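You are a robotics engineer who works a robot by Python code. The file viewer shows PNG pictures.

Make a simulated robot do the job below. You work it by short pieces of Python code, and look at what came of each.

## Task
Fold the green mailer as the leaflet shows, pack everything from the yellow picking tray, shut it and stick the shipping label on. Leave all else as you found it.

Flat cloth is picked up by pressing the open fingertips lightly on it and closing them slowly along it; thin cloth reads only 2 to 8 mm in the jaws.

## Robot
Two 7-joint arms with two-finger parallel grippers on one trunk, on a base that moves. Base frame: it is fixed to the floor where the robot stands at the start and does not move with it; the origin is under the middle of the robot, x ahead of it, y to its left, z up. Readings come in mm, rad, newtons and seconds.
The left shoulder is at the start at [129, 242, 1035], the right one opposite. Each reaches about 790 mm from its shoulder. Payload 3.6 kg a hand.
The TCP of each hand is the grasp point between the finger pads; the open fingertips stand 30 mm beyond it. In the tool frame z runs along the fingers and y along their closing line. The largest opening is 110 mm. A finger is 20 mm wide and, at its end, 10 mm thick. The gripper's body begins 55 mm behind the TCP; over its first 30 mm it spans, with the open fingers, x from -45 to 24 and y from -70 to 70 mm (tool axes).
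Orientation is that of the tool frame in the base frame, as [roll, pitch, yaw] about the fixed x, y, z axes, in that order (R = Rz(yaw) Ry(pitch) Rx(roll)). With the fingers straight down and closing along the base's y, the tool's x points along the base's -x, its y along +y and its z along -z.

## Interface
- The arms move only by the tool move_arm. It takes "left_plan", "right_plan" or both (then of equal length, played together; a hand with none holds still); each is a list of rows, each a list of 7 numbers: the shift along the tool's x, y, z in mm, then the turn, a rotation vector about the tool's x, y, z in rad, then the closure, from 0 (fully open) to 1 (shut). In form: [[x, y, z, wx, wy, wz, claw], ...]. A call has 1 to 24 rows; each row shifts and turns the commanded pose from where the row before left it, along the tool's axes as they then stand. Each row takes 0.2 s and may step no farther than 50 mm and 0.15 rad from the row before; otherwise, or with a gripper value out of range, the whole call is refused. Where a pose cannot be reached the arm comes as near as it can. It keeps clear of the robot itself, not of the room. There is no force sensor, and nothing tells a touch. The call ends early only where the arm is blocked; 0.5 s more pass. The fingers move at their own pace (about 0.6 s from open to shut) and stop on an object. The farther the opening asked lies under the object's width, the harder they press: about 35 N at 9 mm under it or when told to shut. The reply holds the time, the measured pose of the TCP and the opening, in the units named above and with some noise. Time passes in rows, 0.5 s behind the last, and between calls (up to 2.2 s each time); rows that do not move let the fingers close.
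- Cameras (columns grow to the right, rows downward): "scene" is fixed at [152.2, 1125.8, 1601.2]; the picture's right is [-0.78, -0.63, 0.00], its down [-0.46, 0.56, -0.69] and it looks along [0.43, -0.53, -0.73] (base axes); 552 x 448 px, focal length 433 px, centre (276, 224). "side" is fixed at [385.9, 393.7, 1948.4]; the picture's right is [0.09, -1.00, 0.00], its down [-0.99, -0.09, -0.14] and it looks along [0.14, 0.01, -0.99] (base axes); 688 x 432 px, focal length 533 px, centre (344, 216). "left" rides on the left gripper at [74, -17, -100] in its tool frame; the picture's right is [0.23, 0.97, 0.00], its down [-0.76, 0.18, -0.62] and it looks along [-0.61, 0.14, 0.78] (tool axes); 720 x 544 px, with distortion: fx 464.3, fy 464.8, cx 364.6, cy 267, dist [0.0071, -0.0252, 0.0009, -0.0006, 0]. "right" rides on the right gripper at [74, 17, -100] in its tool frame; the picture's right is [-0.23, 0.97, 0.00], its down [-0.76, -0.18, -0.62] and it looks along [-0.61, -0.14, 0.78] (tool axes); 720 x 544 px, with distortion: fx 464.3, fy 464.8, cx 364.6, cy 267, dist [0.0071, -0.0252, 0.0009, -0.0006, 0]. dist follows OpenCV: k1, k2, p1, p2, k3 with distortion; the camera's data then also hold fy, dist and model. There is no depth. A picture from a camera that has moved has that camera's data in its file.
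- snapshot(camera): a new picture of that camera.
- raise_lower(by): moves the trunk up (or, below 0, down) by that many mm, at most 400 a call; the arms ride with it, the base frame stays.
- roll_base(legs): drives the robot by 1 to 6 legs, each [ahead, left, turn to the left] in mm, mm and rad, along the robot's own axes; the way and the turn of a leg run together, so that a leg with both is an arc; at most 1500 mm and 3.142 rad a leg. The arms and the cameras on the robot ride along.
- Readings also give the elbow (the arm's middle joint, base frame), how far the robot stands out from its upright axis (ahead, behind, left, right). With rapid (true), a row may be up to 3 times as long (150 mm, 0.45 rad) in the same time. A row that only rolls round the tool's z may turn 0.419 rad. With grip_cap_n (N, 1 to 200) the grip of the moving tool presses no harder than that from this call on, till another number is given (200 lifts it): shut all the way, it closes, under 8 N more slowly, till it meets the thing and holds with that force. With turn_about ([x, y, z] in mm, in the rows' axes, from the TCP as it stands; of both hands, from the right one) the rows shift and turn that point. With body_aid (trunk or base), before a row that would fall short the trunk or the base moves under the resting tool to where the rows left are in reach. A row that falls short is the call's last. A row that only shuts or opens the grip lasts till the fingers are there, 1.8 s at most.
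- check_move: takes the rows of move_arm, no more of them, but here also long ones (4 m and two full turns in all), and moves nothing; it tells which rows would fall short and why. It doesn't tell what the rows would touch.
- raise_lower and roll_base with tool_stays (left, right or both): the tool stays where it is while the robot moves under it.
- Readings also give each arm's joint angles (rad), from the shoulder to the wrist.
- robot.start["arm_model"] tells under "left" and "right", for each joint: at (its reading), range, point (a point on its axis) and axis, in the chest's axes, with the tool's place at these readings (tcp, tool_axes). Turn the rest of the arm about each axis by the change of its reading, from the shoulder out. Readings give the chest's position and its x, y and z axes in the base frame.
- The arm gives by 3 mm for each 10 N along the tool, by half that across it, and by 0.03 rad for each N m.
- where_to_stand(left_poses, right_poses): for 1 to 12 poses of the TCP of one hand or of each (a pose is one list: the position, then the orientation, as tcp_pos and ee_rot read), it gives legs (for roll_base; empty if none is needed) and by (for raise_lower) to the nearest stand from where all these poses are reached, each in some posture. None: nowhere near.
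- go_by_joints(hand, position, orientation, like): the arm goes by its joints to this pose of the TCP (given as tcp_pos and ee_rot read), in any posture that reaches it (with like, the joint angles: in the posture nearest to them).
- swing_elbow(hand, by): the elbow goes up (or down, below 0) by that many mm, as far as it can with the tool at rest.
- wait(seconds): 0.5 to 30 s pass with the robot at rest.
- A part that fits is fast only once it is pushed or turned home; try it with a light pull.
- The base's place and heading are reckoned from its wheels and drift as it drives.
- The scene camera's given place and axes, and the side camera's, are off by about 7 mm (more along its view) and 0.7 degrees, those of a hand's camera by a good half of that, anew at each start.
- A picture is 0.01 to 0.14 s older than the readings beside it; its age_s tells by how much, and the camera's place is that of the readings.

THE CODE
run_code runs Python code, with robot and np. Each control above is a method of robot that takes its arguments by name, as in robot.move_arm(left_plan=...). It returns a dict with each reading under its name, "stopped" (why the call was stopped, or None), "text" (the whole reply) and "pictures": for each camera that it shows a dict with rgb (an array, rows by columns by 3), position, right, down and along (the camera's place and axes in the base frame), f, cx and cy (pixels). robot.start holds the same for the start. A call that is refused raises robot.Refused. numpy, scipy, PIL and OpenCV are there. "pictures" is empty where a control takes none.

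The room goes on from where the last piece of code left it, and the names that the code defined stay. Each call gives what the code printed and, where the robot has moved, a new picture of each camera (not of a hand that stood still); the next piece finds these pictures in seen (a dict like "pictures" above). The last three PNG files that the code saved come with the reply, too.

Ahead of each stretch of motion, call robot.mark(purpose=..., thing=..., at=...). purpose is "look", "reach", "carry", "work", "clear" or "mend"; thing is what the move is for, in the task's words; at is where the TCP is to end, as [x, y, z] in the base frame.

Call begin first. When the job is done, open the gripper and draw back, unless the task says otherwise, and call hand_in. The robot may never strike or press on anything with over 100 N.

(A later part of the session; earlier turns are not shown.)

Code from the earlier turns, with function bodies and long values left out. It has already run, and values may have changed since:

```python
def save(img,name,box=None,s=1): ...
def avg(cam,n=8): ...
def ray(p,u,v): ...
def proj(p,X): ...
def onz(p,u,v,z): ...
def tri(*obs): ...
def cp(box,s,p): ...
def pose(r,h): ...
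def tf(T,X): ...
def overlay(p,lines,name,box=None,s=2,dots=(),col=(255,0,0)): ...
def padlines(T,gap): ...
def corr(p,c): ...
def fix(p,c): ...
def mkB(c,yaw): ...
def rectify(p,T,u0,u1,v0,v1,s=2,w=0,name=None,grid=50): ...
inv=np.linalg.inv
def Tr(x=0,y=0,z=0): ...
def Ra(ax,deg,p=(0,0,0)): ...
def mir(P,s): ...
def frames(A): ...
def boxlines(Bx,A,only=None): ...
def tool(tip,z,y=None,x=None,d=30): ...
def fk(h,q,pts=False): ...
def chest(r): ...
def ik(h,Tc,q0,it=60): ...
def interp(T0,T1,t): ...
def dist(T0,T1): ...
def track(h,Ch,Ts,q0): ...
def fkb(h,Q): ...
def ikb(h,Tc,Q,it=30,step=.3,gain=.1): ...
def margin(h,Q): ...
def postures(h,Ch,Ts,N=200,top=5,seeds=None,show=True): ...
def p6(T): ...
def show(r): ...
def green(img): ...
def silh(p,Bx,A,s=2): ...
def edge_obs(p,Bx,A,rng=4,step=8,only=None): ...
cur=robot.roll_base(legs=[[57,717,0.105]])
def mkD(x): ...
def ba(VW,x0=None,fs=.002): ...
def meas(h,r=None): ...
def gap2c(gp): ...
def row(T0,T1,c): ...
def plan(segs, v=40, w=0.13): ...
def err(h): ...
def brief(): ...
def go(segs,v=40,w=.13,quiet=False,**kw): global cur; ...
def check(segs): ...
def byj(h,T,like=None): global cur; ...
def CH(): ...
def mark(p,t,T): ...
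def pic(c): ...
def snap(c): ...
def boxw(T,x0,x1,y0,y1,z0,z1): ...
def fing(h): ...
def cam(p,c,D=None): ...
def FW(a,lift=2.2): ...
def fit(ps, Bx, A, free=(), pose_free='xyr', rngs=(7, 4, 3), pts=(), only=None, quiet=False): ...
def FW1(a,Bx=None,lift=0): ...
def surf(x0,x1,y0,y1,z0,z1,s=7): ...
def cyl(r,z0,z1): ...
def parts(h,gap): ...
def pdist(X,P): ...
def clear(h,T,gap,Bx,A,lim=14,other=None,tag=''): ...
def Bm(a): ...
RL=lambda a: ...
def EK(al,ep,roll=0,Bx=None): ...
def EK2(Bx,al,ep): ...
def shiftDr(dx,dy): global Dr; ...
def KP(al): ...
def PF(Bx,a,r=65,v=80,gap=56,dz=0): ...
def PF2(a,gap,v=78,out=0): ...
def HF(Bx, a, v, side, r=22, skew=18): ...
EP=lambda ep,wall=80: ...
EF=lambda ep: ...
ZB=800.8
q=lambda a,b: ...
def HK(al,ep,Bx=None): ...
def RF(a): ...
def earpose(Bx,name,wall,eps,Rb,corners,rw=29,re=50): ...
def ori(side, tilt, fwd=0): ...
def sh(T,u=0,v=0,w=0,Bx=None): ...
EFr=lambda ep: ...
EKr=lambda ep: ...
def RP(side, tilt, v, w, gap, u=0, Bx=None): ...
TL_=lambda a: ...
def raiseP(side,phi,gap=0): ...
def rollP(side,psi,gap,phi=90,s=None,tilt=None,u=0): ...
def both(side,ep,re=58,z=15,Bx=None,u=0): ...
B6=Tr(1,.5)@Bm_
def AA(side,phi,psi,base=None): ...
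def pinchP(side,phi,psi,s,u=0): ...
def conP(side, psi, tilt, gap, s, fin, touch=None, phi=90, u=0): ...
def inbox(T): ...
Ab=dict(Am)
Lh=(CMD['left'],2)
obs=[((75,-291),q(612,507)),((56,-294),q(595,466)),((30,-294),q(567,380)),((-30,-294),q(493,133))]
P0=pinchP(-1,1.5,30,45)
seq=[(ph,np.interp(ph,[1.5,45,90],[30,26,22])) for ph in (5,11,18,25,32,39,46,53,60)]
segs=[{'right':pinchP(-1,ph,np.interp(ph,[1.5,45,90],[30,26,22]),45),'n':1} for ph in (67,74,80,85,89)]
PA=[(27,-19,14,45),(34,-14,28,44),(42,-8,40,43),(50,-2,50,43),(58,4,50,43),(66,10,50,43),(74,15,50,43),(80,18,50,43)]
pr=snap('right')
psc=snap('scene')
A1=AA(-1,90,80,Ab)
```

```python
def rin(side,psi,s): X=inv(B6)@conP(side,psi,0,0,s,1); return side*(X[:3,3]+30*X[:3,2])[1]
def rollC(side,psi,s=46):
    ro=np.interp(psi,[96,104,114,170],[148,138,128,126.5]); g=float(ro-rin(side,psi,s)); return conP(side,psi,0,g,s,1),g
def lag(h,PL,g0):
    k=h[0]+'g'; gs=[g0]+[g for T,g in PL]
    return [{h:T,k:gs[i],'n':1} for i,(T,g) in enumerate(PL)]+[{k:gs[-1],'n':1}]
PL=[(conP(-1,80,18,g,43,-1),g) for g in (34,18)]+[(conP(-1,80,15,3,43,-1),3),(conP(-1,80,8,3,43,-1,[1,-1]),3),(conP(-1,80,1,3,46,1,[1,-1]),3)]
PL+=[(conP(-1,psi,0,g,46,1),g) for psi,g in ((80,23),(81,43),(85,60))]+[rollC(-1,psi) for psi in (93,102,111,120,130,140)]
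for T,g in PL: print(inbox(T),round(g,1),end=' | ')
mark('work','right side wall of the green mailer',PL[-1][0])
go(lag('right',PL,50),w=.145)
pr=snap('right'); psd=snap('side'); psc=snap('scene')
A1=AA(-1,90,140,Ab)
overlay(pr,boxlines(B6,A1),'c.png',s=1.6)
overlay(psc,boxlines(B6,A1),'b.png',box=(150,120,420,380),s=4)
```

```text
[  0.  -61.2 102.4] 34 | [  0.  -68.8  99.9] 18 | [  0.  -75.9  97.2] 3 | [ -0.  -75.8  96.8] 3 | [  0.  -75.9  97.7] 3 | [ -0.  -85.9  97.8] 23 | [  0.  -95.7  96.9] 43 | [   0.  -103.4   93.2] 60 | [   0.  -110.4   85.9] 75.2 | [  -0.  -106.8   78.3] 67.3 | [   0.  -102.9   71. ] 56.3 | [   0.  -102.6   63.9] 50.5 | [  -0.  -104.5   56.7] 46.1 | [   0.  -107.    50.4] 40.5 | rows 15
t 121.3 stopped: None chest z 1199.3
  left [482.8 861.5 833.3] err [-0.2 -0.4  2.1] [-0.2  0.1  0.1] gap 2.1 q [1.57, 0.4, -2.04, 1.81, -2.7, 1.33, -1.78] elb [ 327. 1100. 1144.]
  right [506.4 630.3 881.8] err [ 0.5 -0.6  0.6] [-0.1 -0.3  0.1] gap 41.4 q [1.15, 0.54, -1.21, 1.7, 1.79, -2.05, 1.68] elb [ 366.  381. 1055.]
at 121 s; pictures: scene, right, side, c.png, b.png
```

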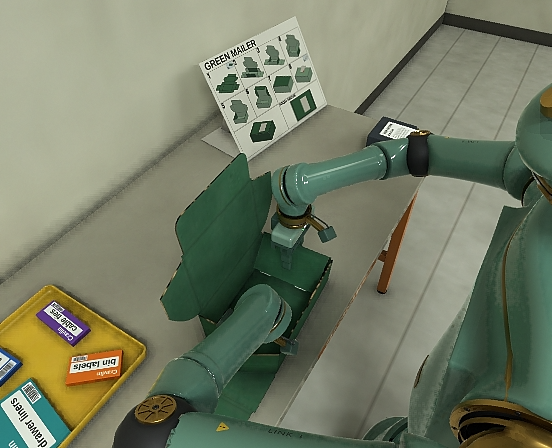

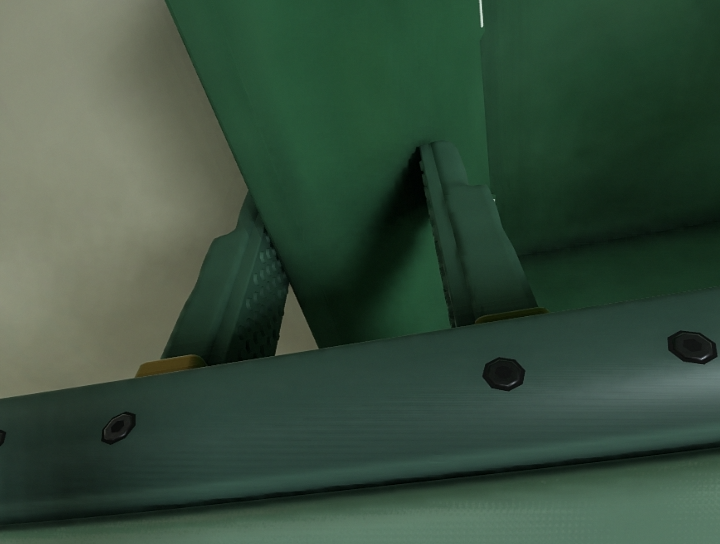

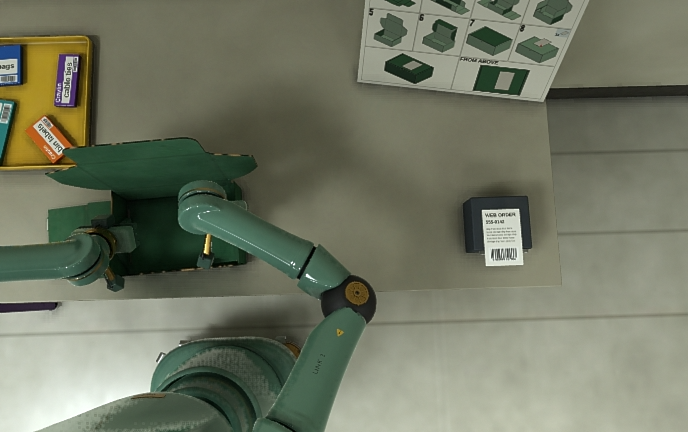

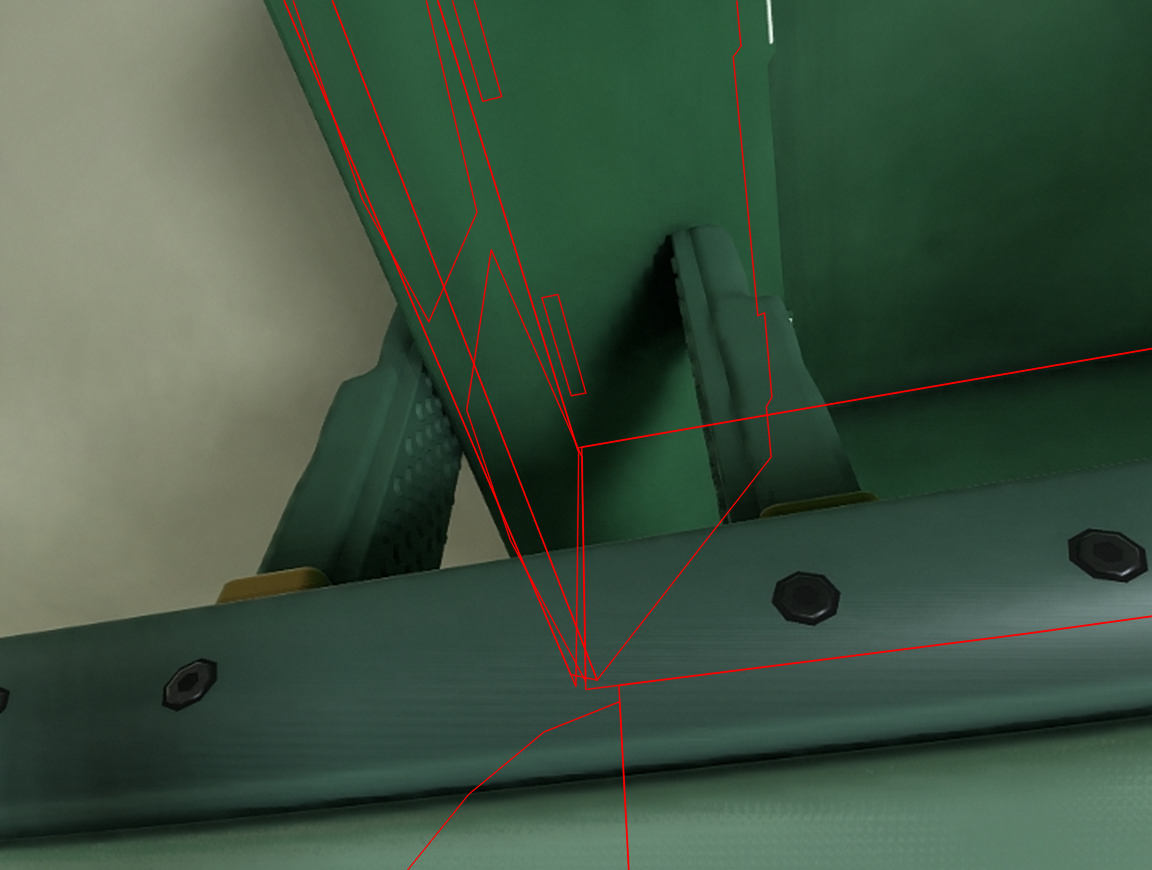

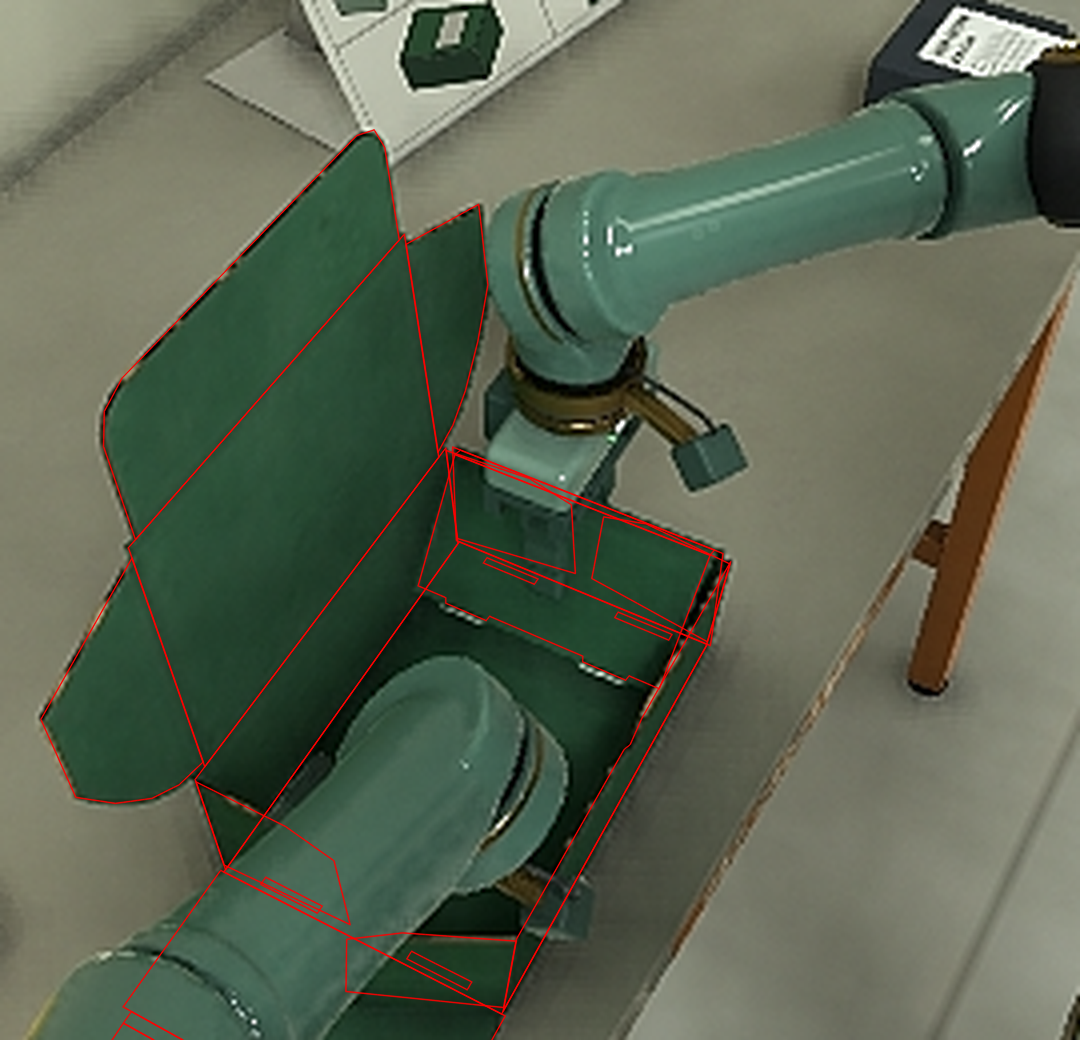

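```python
PL=[rollC(-1,psi) for psi in (149,158,166,173,179)]
for T,g in PL: print(inbox(T),round(g,1),end=' | ')
mark('work','right side wall of the green mailer',PL[-1][0])
segs=lag('right',PL,40.5)+[{'rg':0,'n':1}]
go(segs,w=.145); print(cur['text'][-700:])
pr=snap('right'); psd=snap('side'); psc=snap('scene')
A1=AA(-1,90,180,Ab)
save(pr['rgb'],'c.png',s=1.6)
save(psc['rgb'],'b.png',box=(220,200,360,330),s=8)
```

```text
[  -0.  -109.7   45.5] 34.7 | [   0.  -112.7   41.6] 28.2 | [   0.  -115.6   39. ] 22.0 | [  -0.  -118.3   37.4] 16.4 | [   0.  -120.7   36.6] 11.7 | rows 7
t 123.0 stopped: None chest z 1199.5
  left [482.6 862.2 833.4] err [-0.4  0.3  2.2] [-0.2  0.1  0.2] gap 2.1 q [1.57, 0.4, -2.04, 1.81, -2.7, 1.33, -1.78] elb [ 327. 1100. 1144.]
  right [508.8 618.5 869.2] err [0.4 1.  1.8] [1.3 0.2 0.3] gap 17.3 q [1.11, 0.57, -1.19, 1.69, 1.76, -2.0, 1.61] elb [ 357.  372. 1052.]
833.4]
left_ee_rot: [-3.138, 0.432, -2.996]
left_finger_gap: 2.1
left_joint angles: [1.571, 0.403, -2.04, 1.812, -2.695, 1.328, -1.777]
left_elbow: [326.7, 1100.2, 1144.1]
right_tcp_pos: [505.5, 624.2, 869.2]
right_ee_rot: [3.119, 0.001, -2.958]
right_finger_gap: 17.3
right_joint angles: [1.108, 0.569, -1.187, 1.688, 1.761, -2.004, 1.609]
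right_elbow: [357.4, 371.8, 1051.6]
right joints allow a turn about the tool's z of: [1.396, -4.712]
trunk travel left (down, up): [-313.0, 450.0]
robot x, y, heading: [9.0, 717.8, 0.127]
stands out: [536.0, 295.0, 409.0, 460.0]
chest position: [56.6, 723.2, 1199.5]
chest axes: [[0.9828, 0.1251, -0.1355], [-0.1264, 0.992, -0.0004], [0.1343, 0.0175, 0.9908]]
at 123 s; pictures: scene, right, side, c.png, b.png
```

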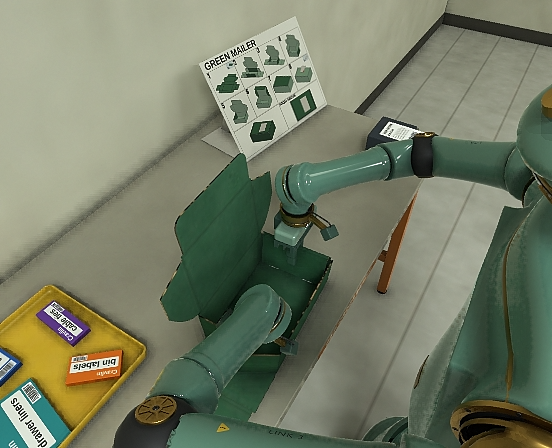

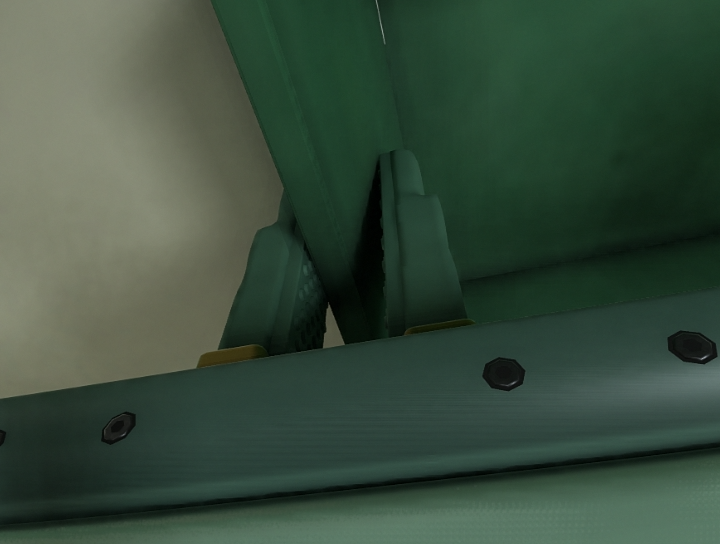

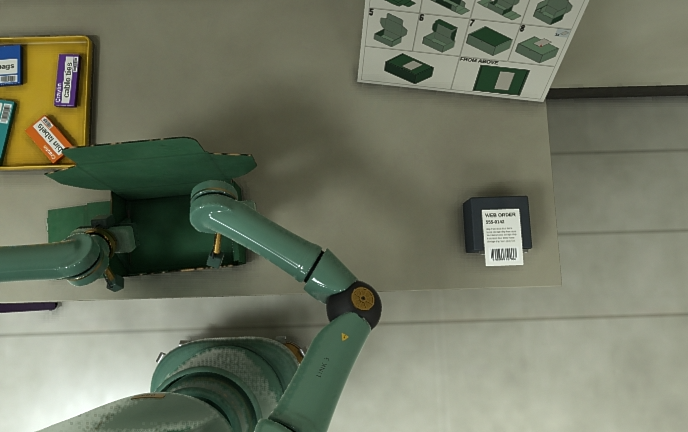

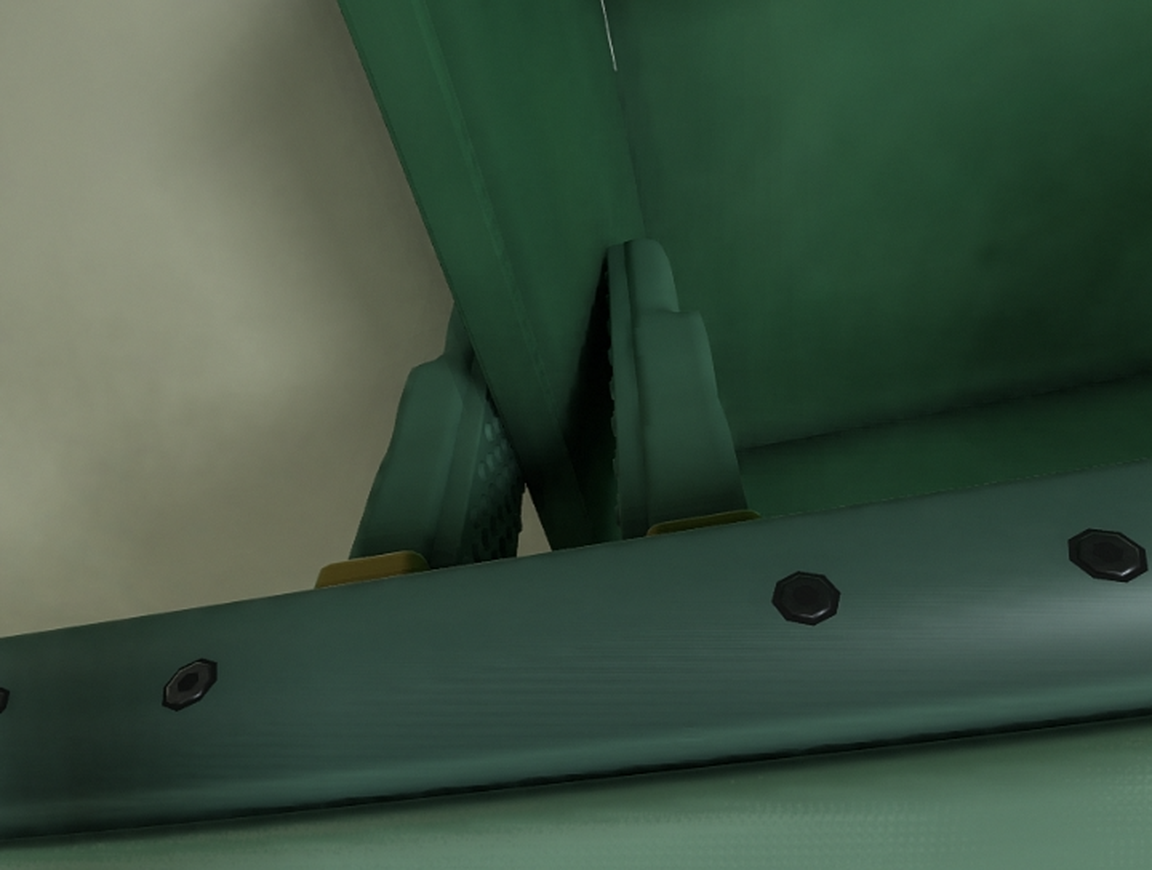

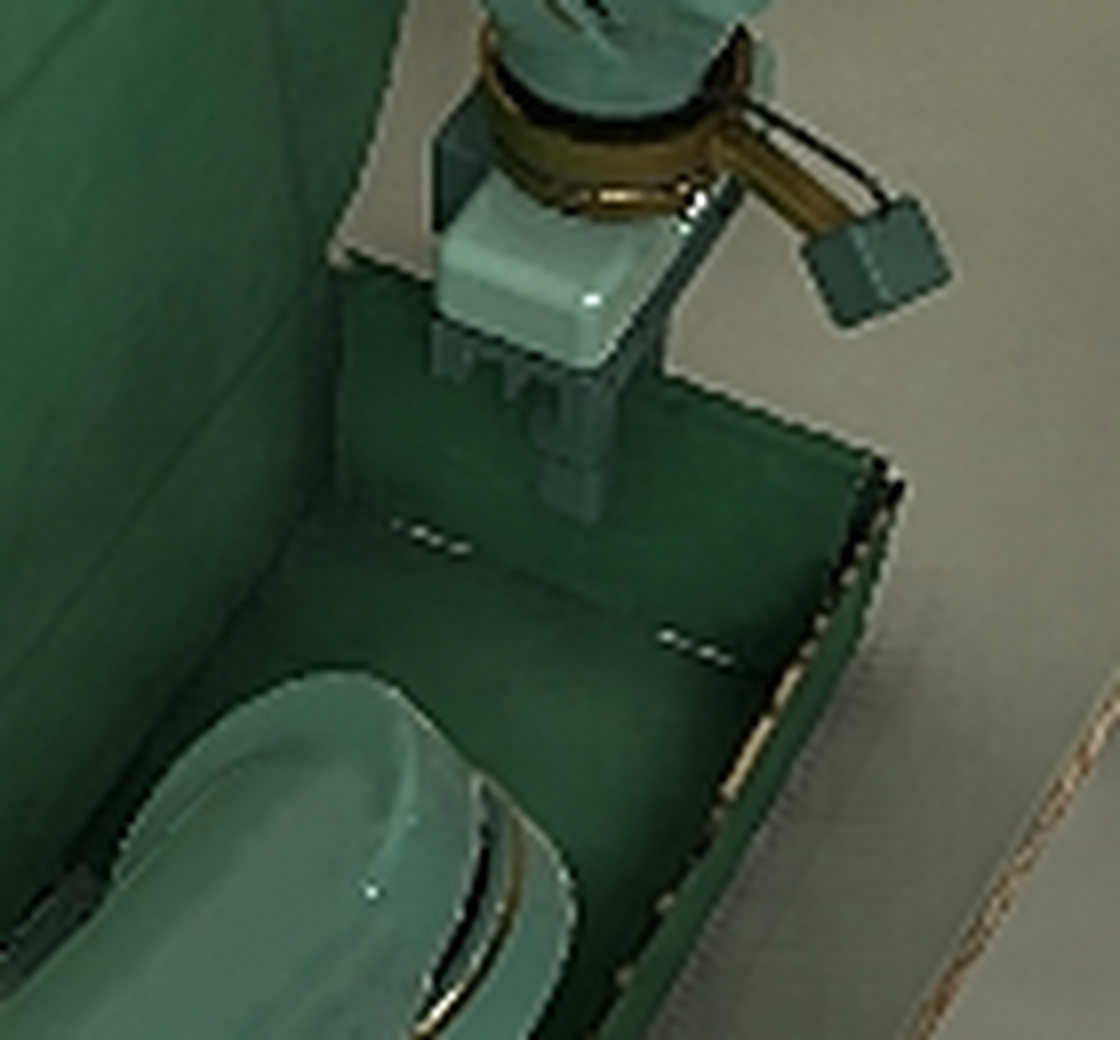

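```python
iB=inv(B6)
for px in (q(614,69),q(604,2)):
    print('tab',np.round(tf(iB,onz(pr,*px,ZB+2.0)),1))
for px in [(220+392/8,200+523/8),(220+470/8,200+549/8),(220+660/8,200+634/8),(220+733/8,200+664/8)]:
    print('scene tab',np.round(tf(iB,onz(psc,*px,ZB+2.0)),1))
for px in (q(340,2),q(470,342),q(428,20),q(545,380)):
    print('top',[np.round(tf(iB,onz(pr,*px,ZB+w)),1).tolist() for w in (81,84)])
print(inbox(meas('right')))
im=pr['rgb'].astype(float); im=np.clip(im*2.6,0,255).astype(np.uint8)
save(im,'c.png',box=(180,0,480,360),s=3)
pl=snap('left'); save(np.clip(pl['rgb']*1.8,0,255).astype(np.uint8),'l.png',s=1.5)
```

```text
tab [ -28.  -100.7    2. ]
tab [ -40.4 -100.1    2. ]
scene tab [ 54.7 -99.7   2. ]
scene tab [  30.1 -101.9    2. ]
scene tab [ -31.7 -100.2    2. ]
scene tab [ -54.4 -100.5    2. ]
top [[-59.6, -127.3, 81.0], [-59.8, -126.5, 84.0]]
top [[-17.4, -127.5, 81.0], [-19.1, -126.6, 84.0]]
top [[-55.9, -119.2, 81.0], [-56.3, -118.6, 84.0]]
top [[-8.8, -119.1, 81.0], [-10.8, -118.5, 84.0]]
[   0.7 -119.1   38.4]
at 123 s; pictures: c.png, l.png
```

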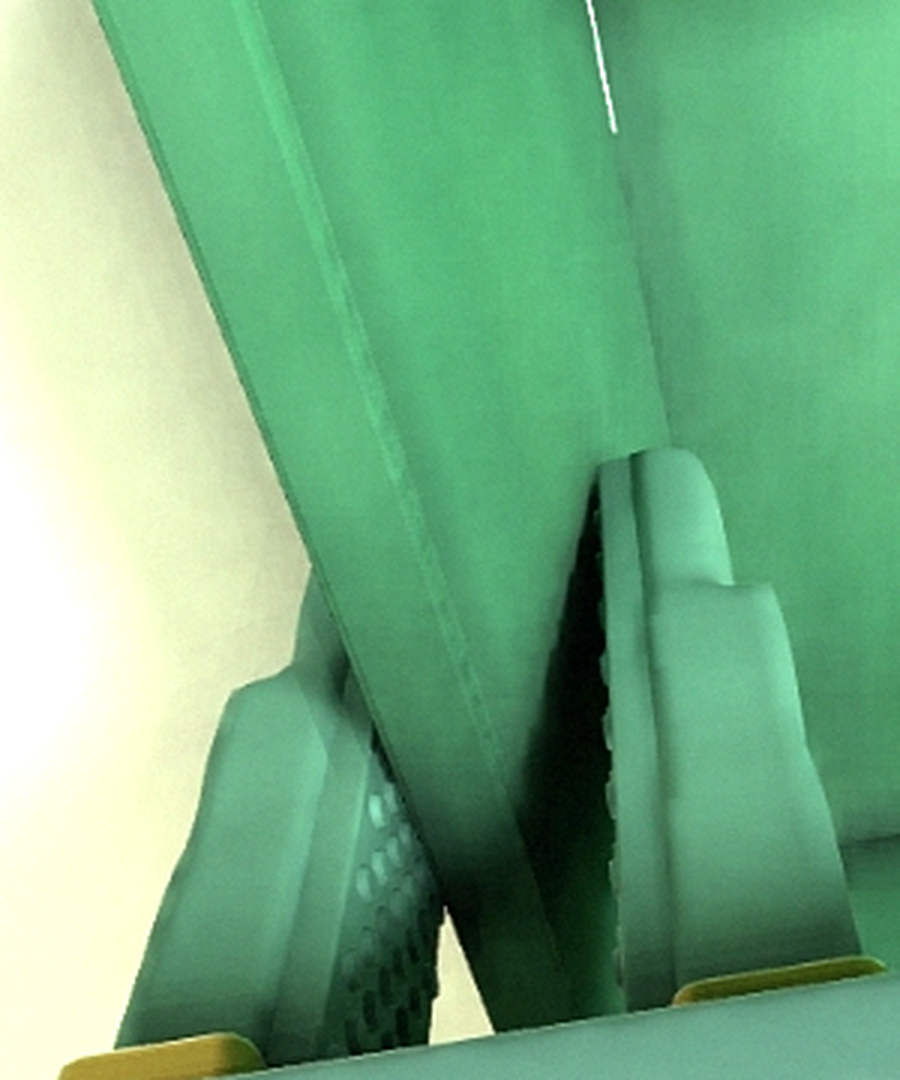

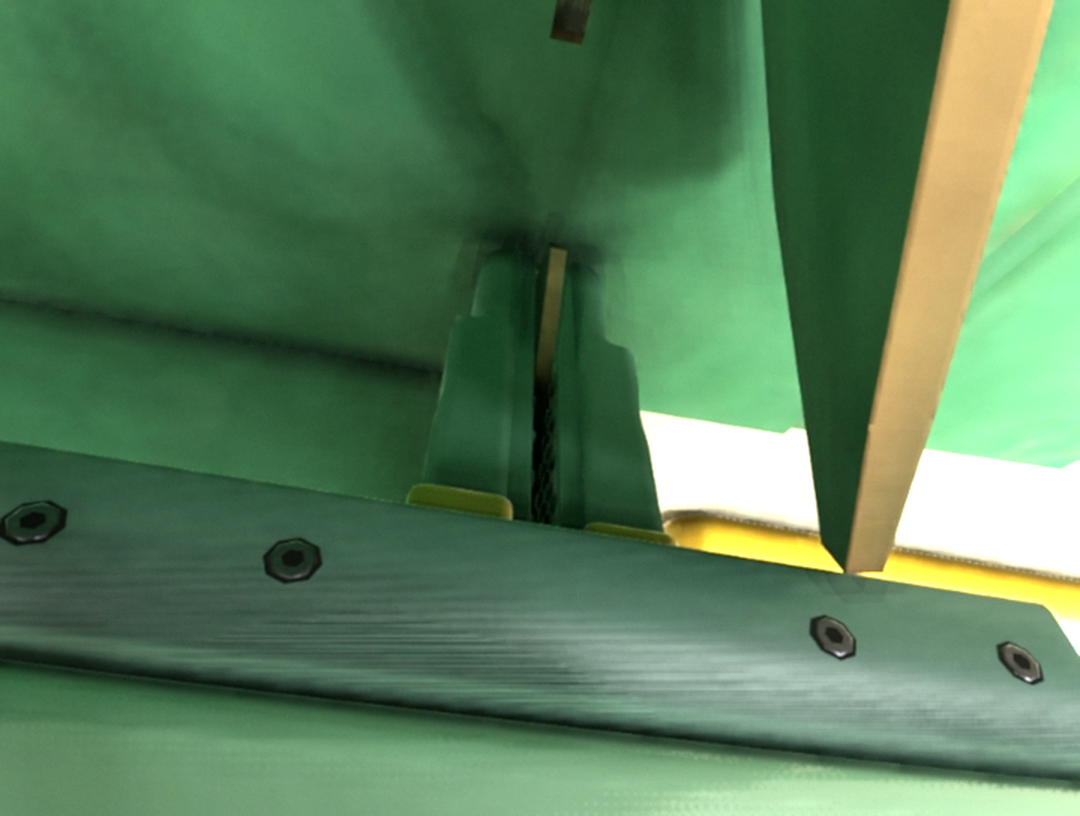

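```python
def wallP(side,r,w,u=0,tilt=0):
    Rb=ori(side,tilt); T=np.eye(4); T[:3,:3]=Rb; T[:3,3]=np.array([u,side*r,w])-30*Rb[:,2]; return B6@T
mark('work','right side wall of the green mailer',wallP(-1,121,8))
segs=[{'right':wallP(-1,r,w),'rg':g,'n':1} for r,w,g in ((116,33,26),(113,20,31),(111.5,10,32),(113,8,32),(116,8,28),(119,8,22),(121,8,15),(121.3,8,9))]+[{'rg':0,'n':1}]
go(segs,w=.145)
pr=snap('right'); psd=snap('side'); psc=snap('scene')
print(inbox(meas('right')))
save(np.clip(pr['rgb']*2.2,0,255).astype(np.uint8),'c.png',s=1.6)
save(psc['rgb'],'b.png',box=(220,200,360,330),s=8)
```

```text
rows 9
t 125.4 stopped: None chest z 1200.5
  left [482.2 863.1 834.4] err [-0.8  1.2  3.2] [-0.2  0.1  0.2] gap 2.1 q [1.57, 0.4, -2.04, 1.81, -2.7, 1.33, -1.78] elb [ 327. 1100. 1144.]
  right [509.8 615.6 839. ] err [ 1.2 -1.2  0.2] [-0.  -0.2  0.3] gap 9.0 q [1.04, 0.54, -1.18, 1.63, 1.66, -1.97, 1.55] elb [ 354.  378. 1032.]
[   1.1 -122.8    8.2]
at 125 s; pictures: scene, right, side, c.png, b.png
```

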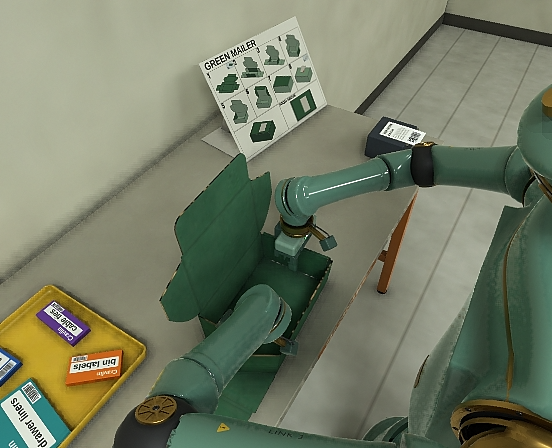

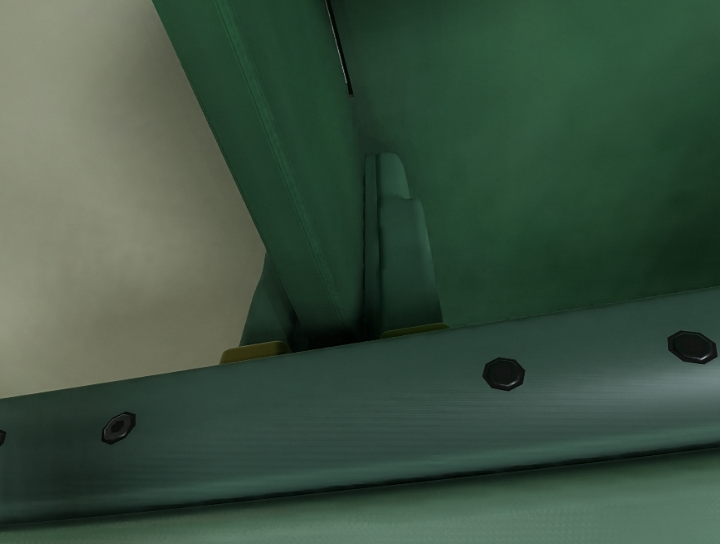

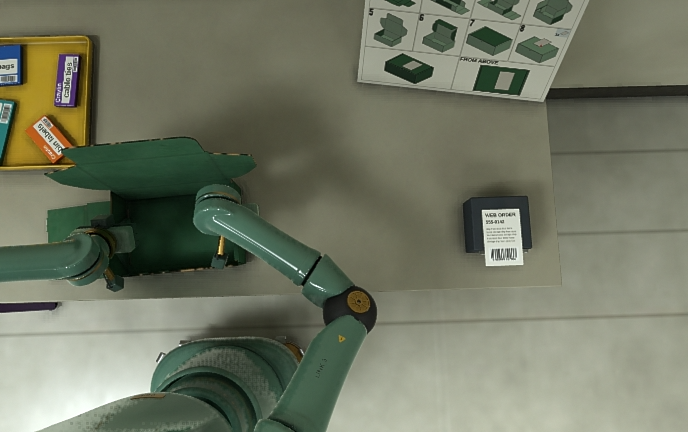

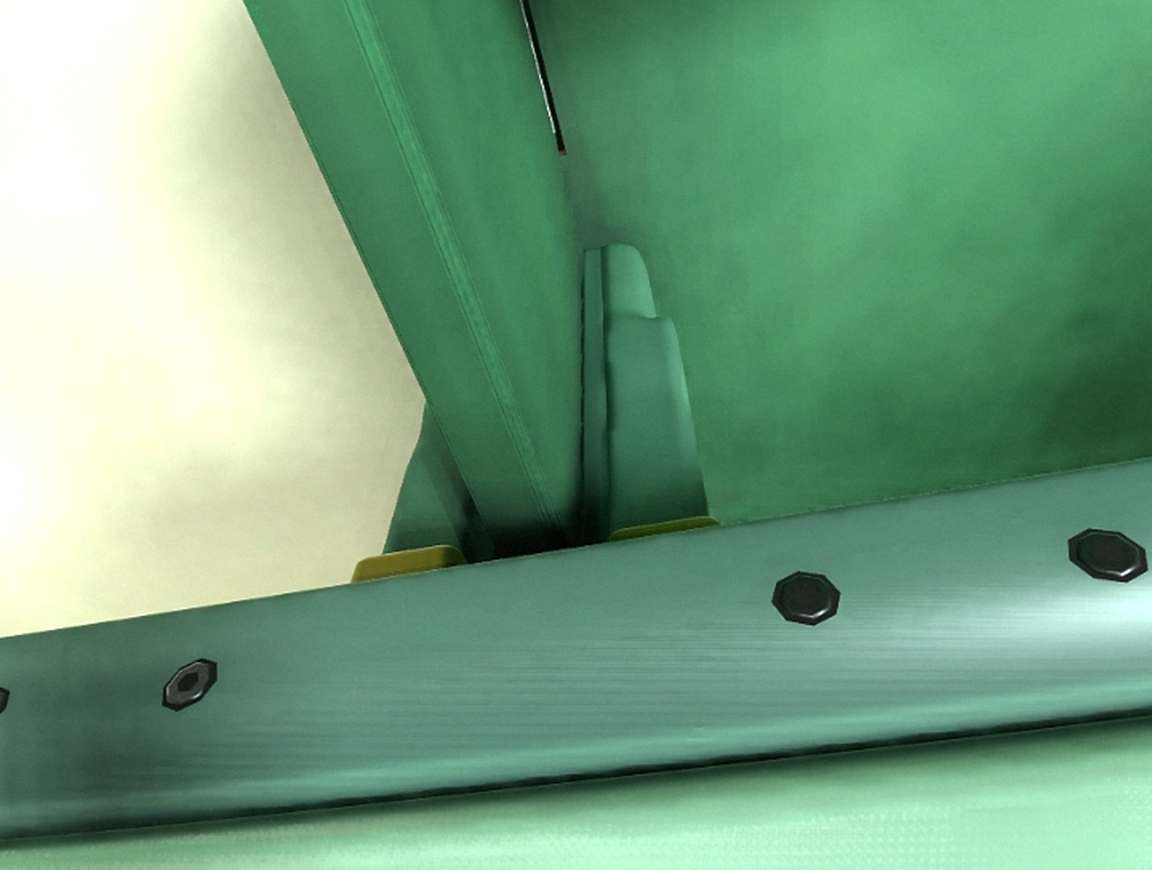

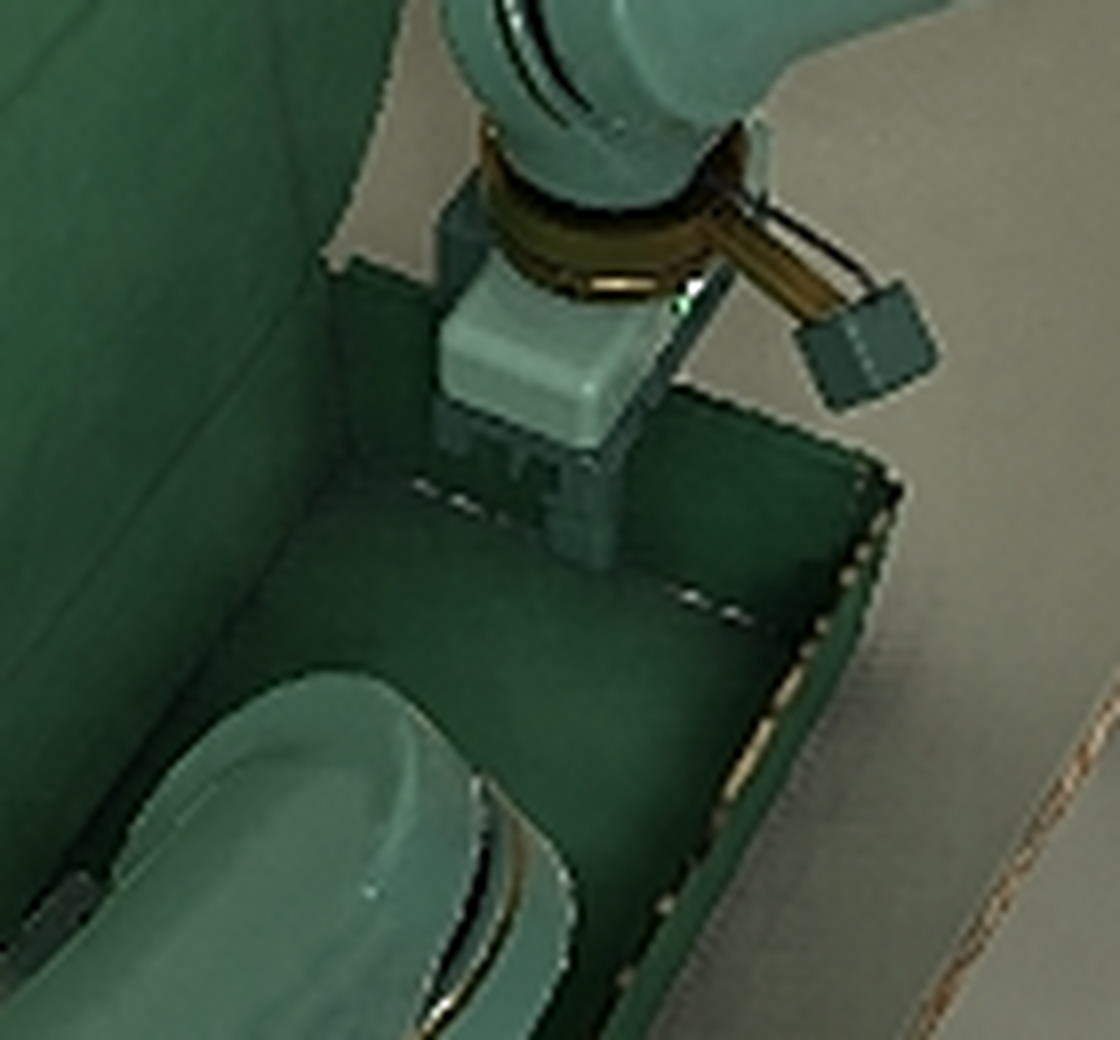

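```python
print(cur['text'][:300])
imgs=[snap('right')['rgb'].astype(float) for _ in range(6)]
im=np.clip(np.mean(imgs,0)*3.0,0,255).astype(np.uint8)
save(im,'c.png',box=(300,0,400,130),s=8)
for px in ((351.5,95),(346,82),(353.5,94),(349,94)):
    print(px,[np.round(tf(iB,onz(pr,*px,ZB+w)),1).tolist() for w in (1.35,-1.35)])
```

```text
time_s: 125.4
left_tcp_pos: [479.6, 868.9, 834.4]
left_ee_rot: [-3.139, 0.432, -2.996]
left_finger_gap: 2.1
left_joint angles: [1.569, 0.405, -2.04, 1.812, -2.697, 1.328, -1.777]
left_elbow: [326.7, 1100.2, 1144.1]
right_tcp_pos: [506.4, 621.3, 839.0]
right_ee_rot: [-3.141, 0.003, -2.958]
right_fing
(351.5, 95) [[-24.8, -117.0, 1.4], [-23.9, -117.3, -1.4]]
(346, 82) [[-28.7, -117.6, 1.4], [-27.9, -117.9, -1.4]]
(353.5, 94) [[-24.9, -116.4, 1.4], [-24.1, -116.7, -1.4]]
(349, 94) [[-25.2, -117.6, 1.4], [-24.4, -117.9, -1.4]]
at 125 s; pictures: c.png
```

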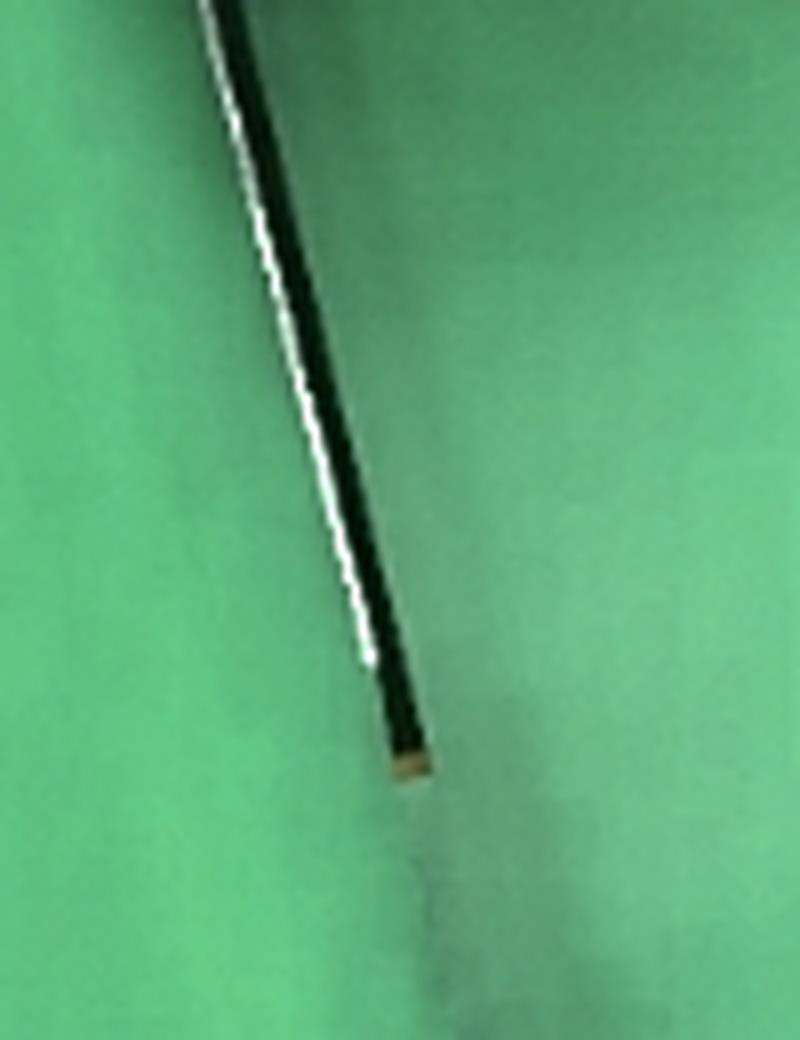

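```python
mark('work','right side wall of the green mailer',wallP(-1,122,4))
go([{'right':wallP(-1,122,3.5),'n':2},{'n':1,'rg':0}],grip_cap_n=14)
i1=np.mean([snap('right')['rgb'].astype(float) for _ in range(3)],0)
go([{'rg':20,'n':1}],grip_cap_n=200)
i2=np.mean([snap('right')['rgb'].astype(float) for _ in range(3)],0)
save(np.clip(np.hstack([i1[:360,200:460],i2[:360,200:460]])*2.8,0,255).astype(np.uint8),'c.png',s=2.6)
psc=snap('scene'); save(psc['rgb'],'b.png',box=(220,200,360,330),s=8)
```

```text
rows 3
t 126.1 stopped: None chest z 1200.2
  left [482.2 863.1 834.4] err [-0.8  1.2  3.2] [-0.2  0.1  0.2] gap 2.1 q [1.57, 0.4, -2.04, 1.81, -2.7, 1.33, -1.78] elb [ 327. 1100. 1144.]
  right [509.8 615.6 838.8] err [ 1.1 -0.6  4.5] [ 0.1 -0.1  0. ] gap 9.2 q [1.04, 0.54, -1.18, 1.63, 1.66, -1.96, 1.55] elb [ 354.  376. 1029.]
rows 1
t 126.8 stopped: None chest z 1200.2
  left [482.3 863.  834.4] err [-0.7  1.1  3.2] [-0.2  0.1  0.2] gap 2.1 q [1.57, 0.4, -2.04, 1.81, -2.7, 1.33, -1.78] elb [ 324. 1103. 1144.]
  right [509.6 615.9 833.7] err [ 0.9 -0.3 -0.6] [-0.1 -0.1  0.1] gap 20.2 q [1.03, 0.54, -1.18, 1.63, 1.64, -1.96, 1.54] elb [ 349.  377. 1031.]
at 127 s; pictures: scene, right, side, c.png, b.png
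```

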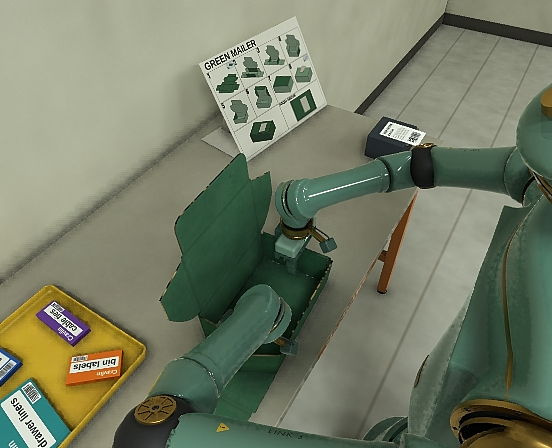

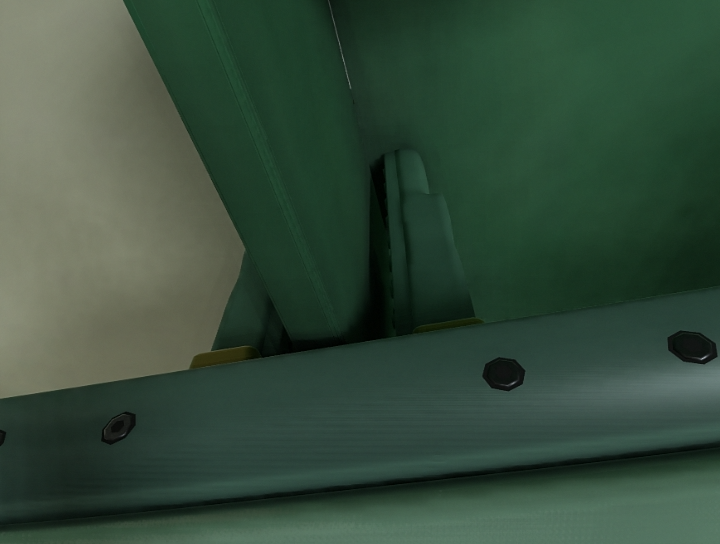

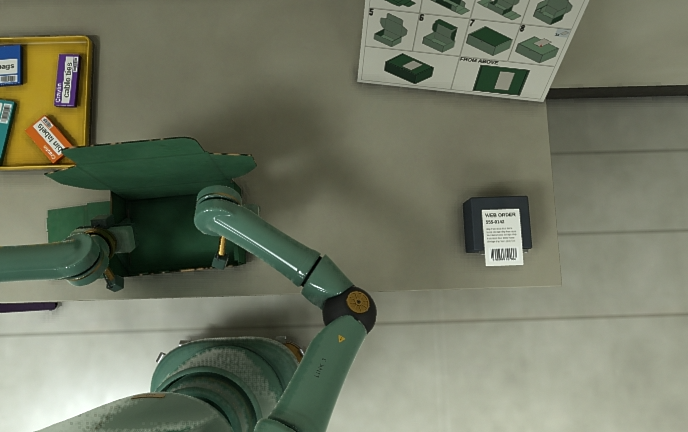

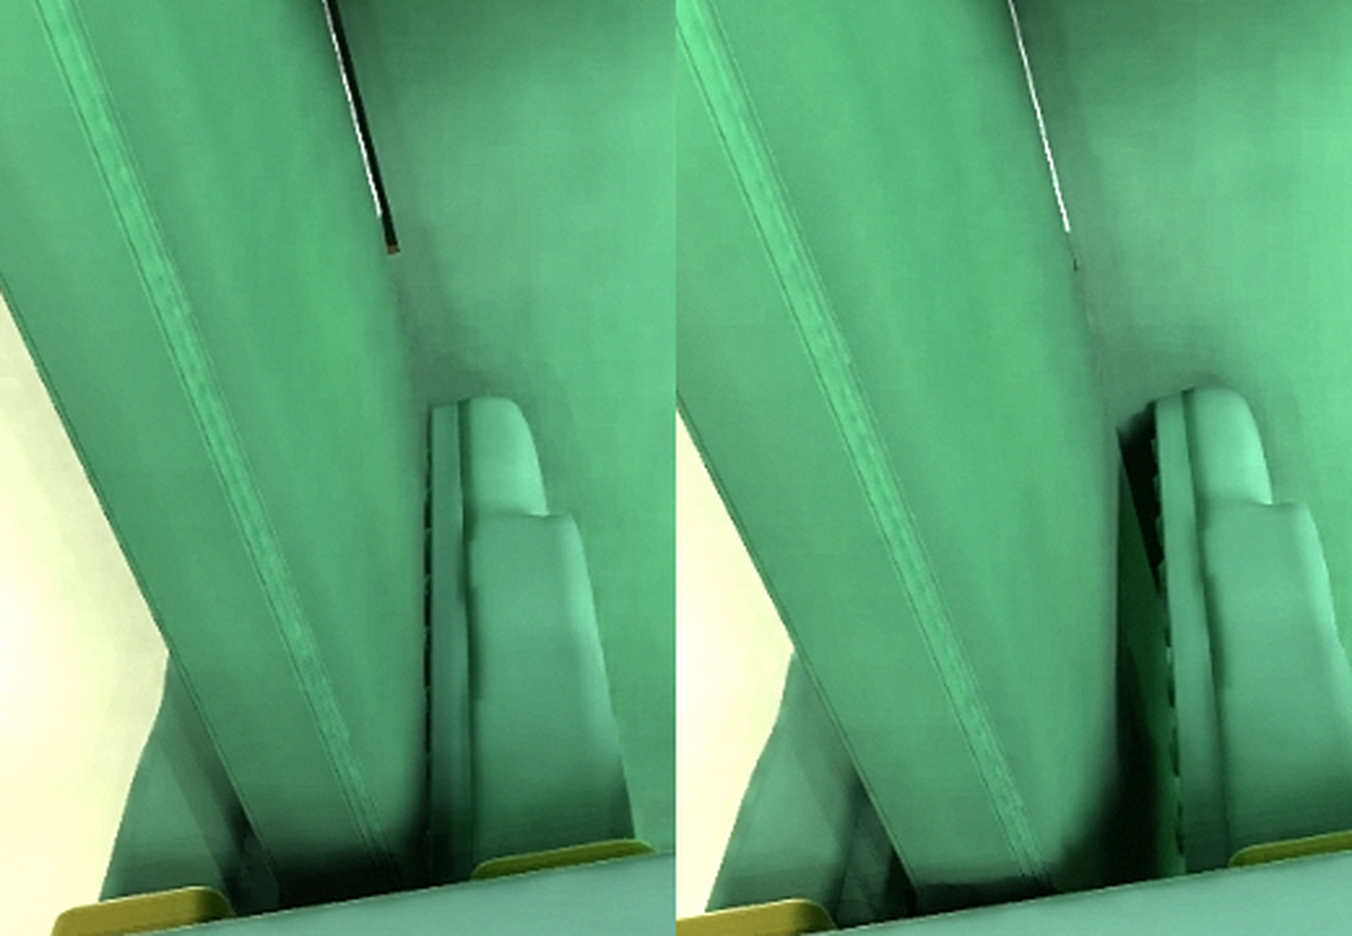

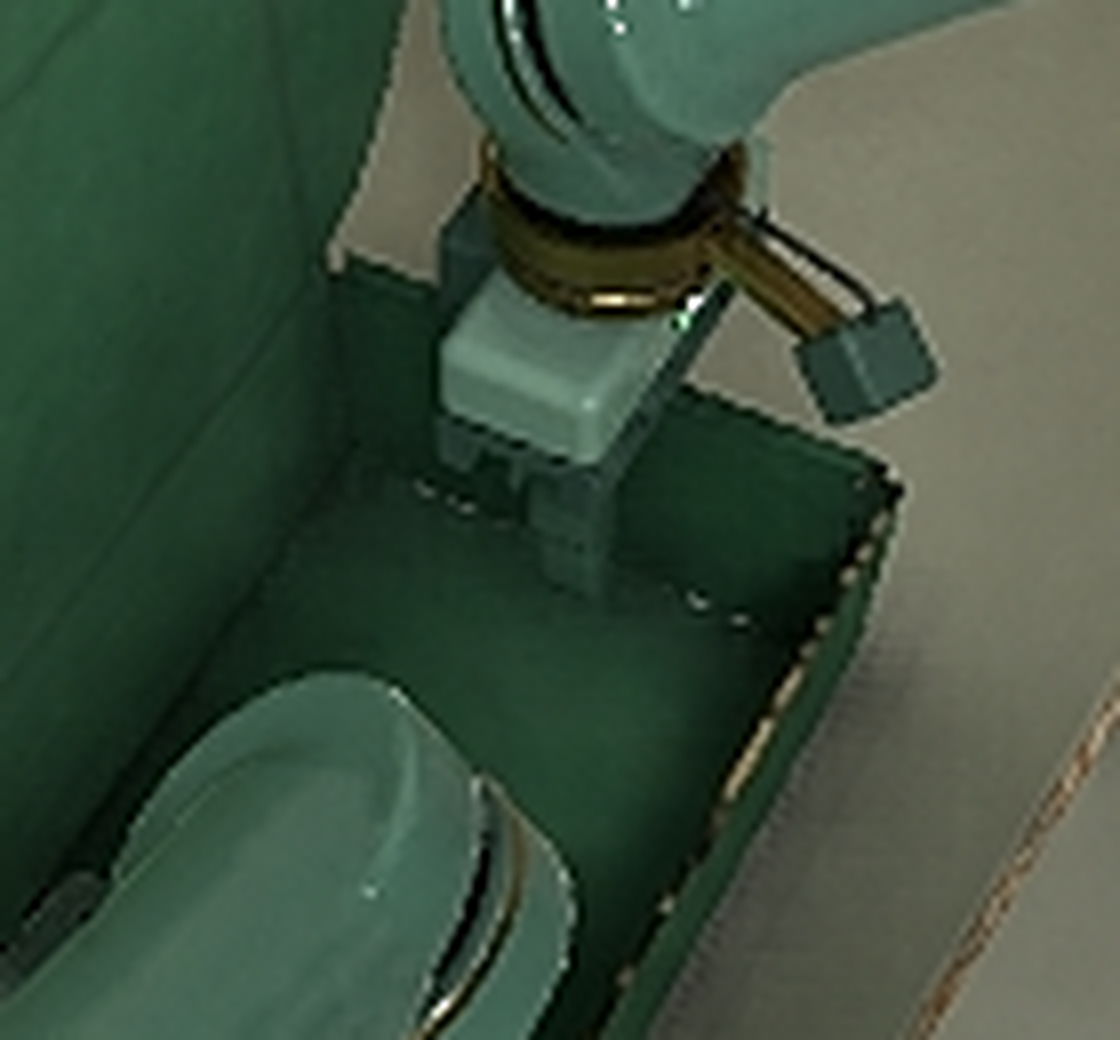

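```python
print(cur['text'][:1500])
mark('work','right side wall of the green mailer',wallP(-1,130.5,78))
go([{'right':wallP(-1,122.3,88),'n':3},{'right':wallP(-1,130,91),'n':1},{'right':wallP(-1,130.5,77.5),'n':2}])
print(inbox(meas('right')))
pr=snap('right')
i3=np.mean([snap('right')['rgb'].astype(float) for _ in range(3)],0)
save(np.clip(i3*2.4,0,255).astype(np.uint8),'c.png',s=1.6)
i4=np.mean([snap('scene')['rgb'].astype(float) for _ in range(4)],0)
save(np.clip(i4*1.5,0,255).astype(np.uint8),'b.png',box=(220,200,360,330),s=8)
```

```text
time_s: 126.8
left_tcp_pos: [479.7, 868.8, 834.4]
left_ee_rot: [-3.139, 0.432, -2.996]
left_finger_gap: 2.1
left_joint angles: [1.571, 0.405, -2.04, 1.813, -2.697, 1.328, -1.777]
left_elbow: [323.5, 1103.4, 1143.8]
right_tcp_pos: [506.2, 621.6, 833.7]
right_ee_rot: [-3.14, 0.002, -2.96]
right_finger_gap: 20.2
right_joint angles: [1.03, 0.541, -1.178, 1.627, 1.641, -1.955, 1.543]
right_elbow: [348.9, 377.0, 1031.2]
right joints allow a turn about the tool's z of: [1.396, -4.538]
trunk travel left (down, up): [-313.0, 450.0]
robot x, y, heading: [9.1, 717.8, 0.127]
stands out: [534.0, 295.0, 409.0, 454.0]
chest position: [58.3, 723.3, 1200.2]
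chest axes: [[0.9828, 0.1253, -0.1356], [-0.1265, 0.992, -0.0001], [0.1345, 0.0172, 0.9908]]
rows 6
t 128.3 stopped: None chest z 1200.6
  left [482.3 862.8 834.4] err [-0.7  0.9  3.2] [-0.2  0.1  0.2] gap 2.1 q [1.57, 0.4, -2.04, 1.81, -2.7, 1.32, -1.78] elb [ 324. 1100. 1144.]
  right [512.  608.1 914. ] err [1.8 0.3 5.7] [ 0.3 -0.1  0.2] gap 20.1 q [1.2, 0.61, -1.2, 1.75, 1.9, -2.1, 1.69] elb [ 367.  361. 1076.]
[   1.9 -130.4   83.2]
at 128 s; pictures: scene, right, side, c.png, b.png
```

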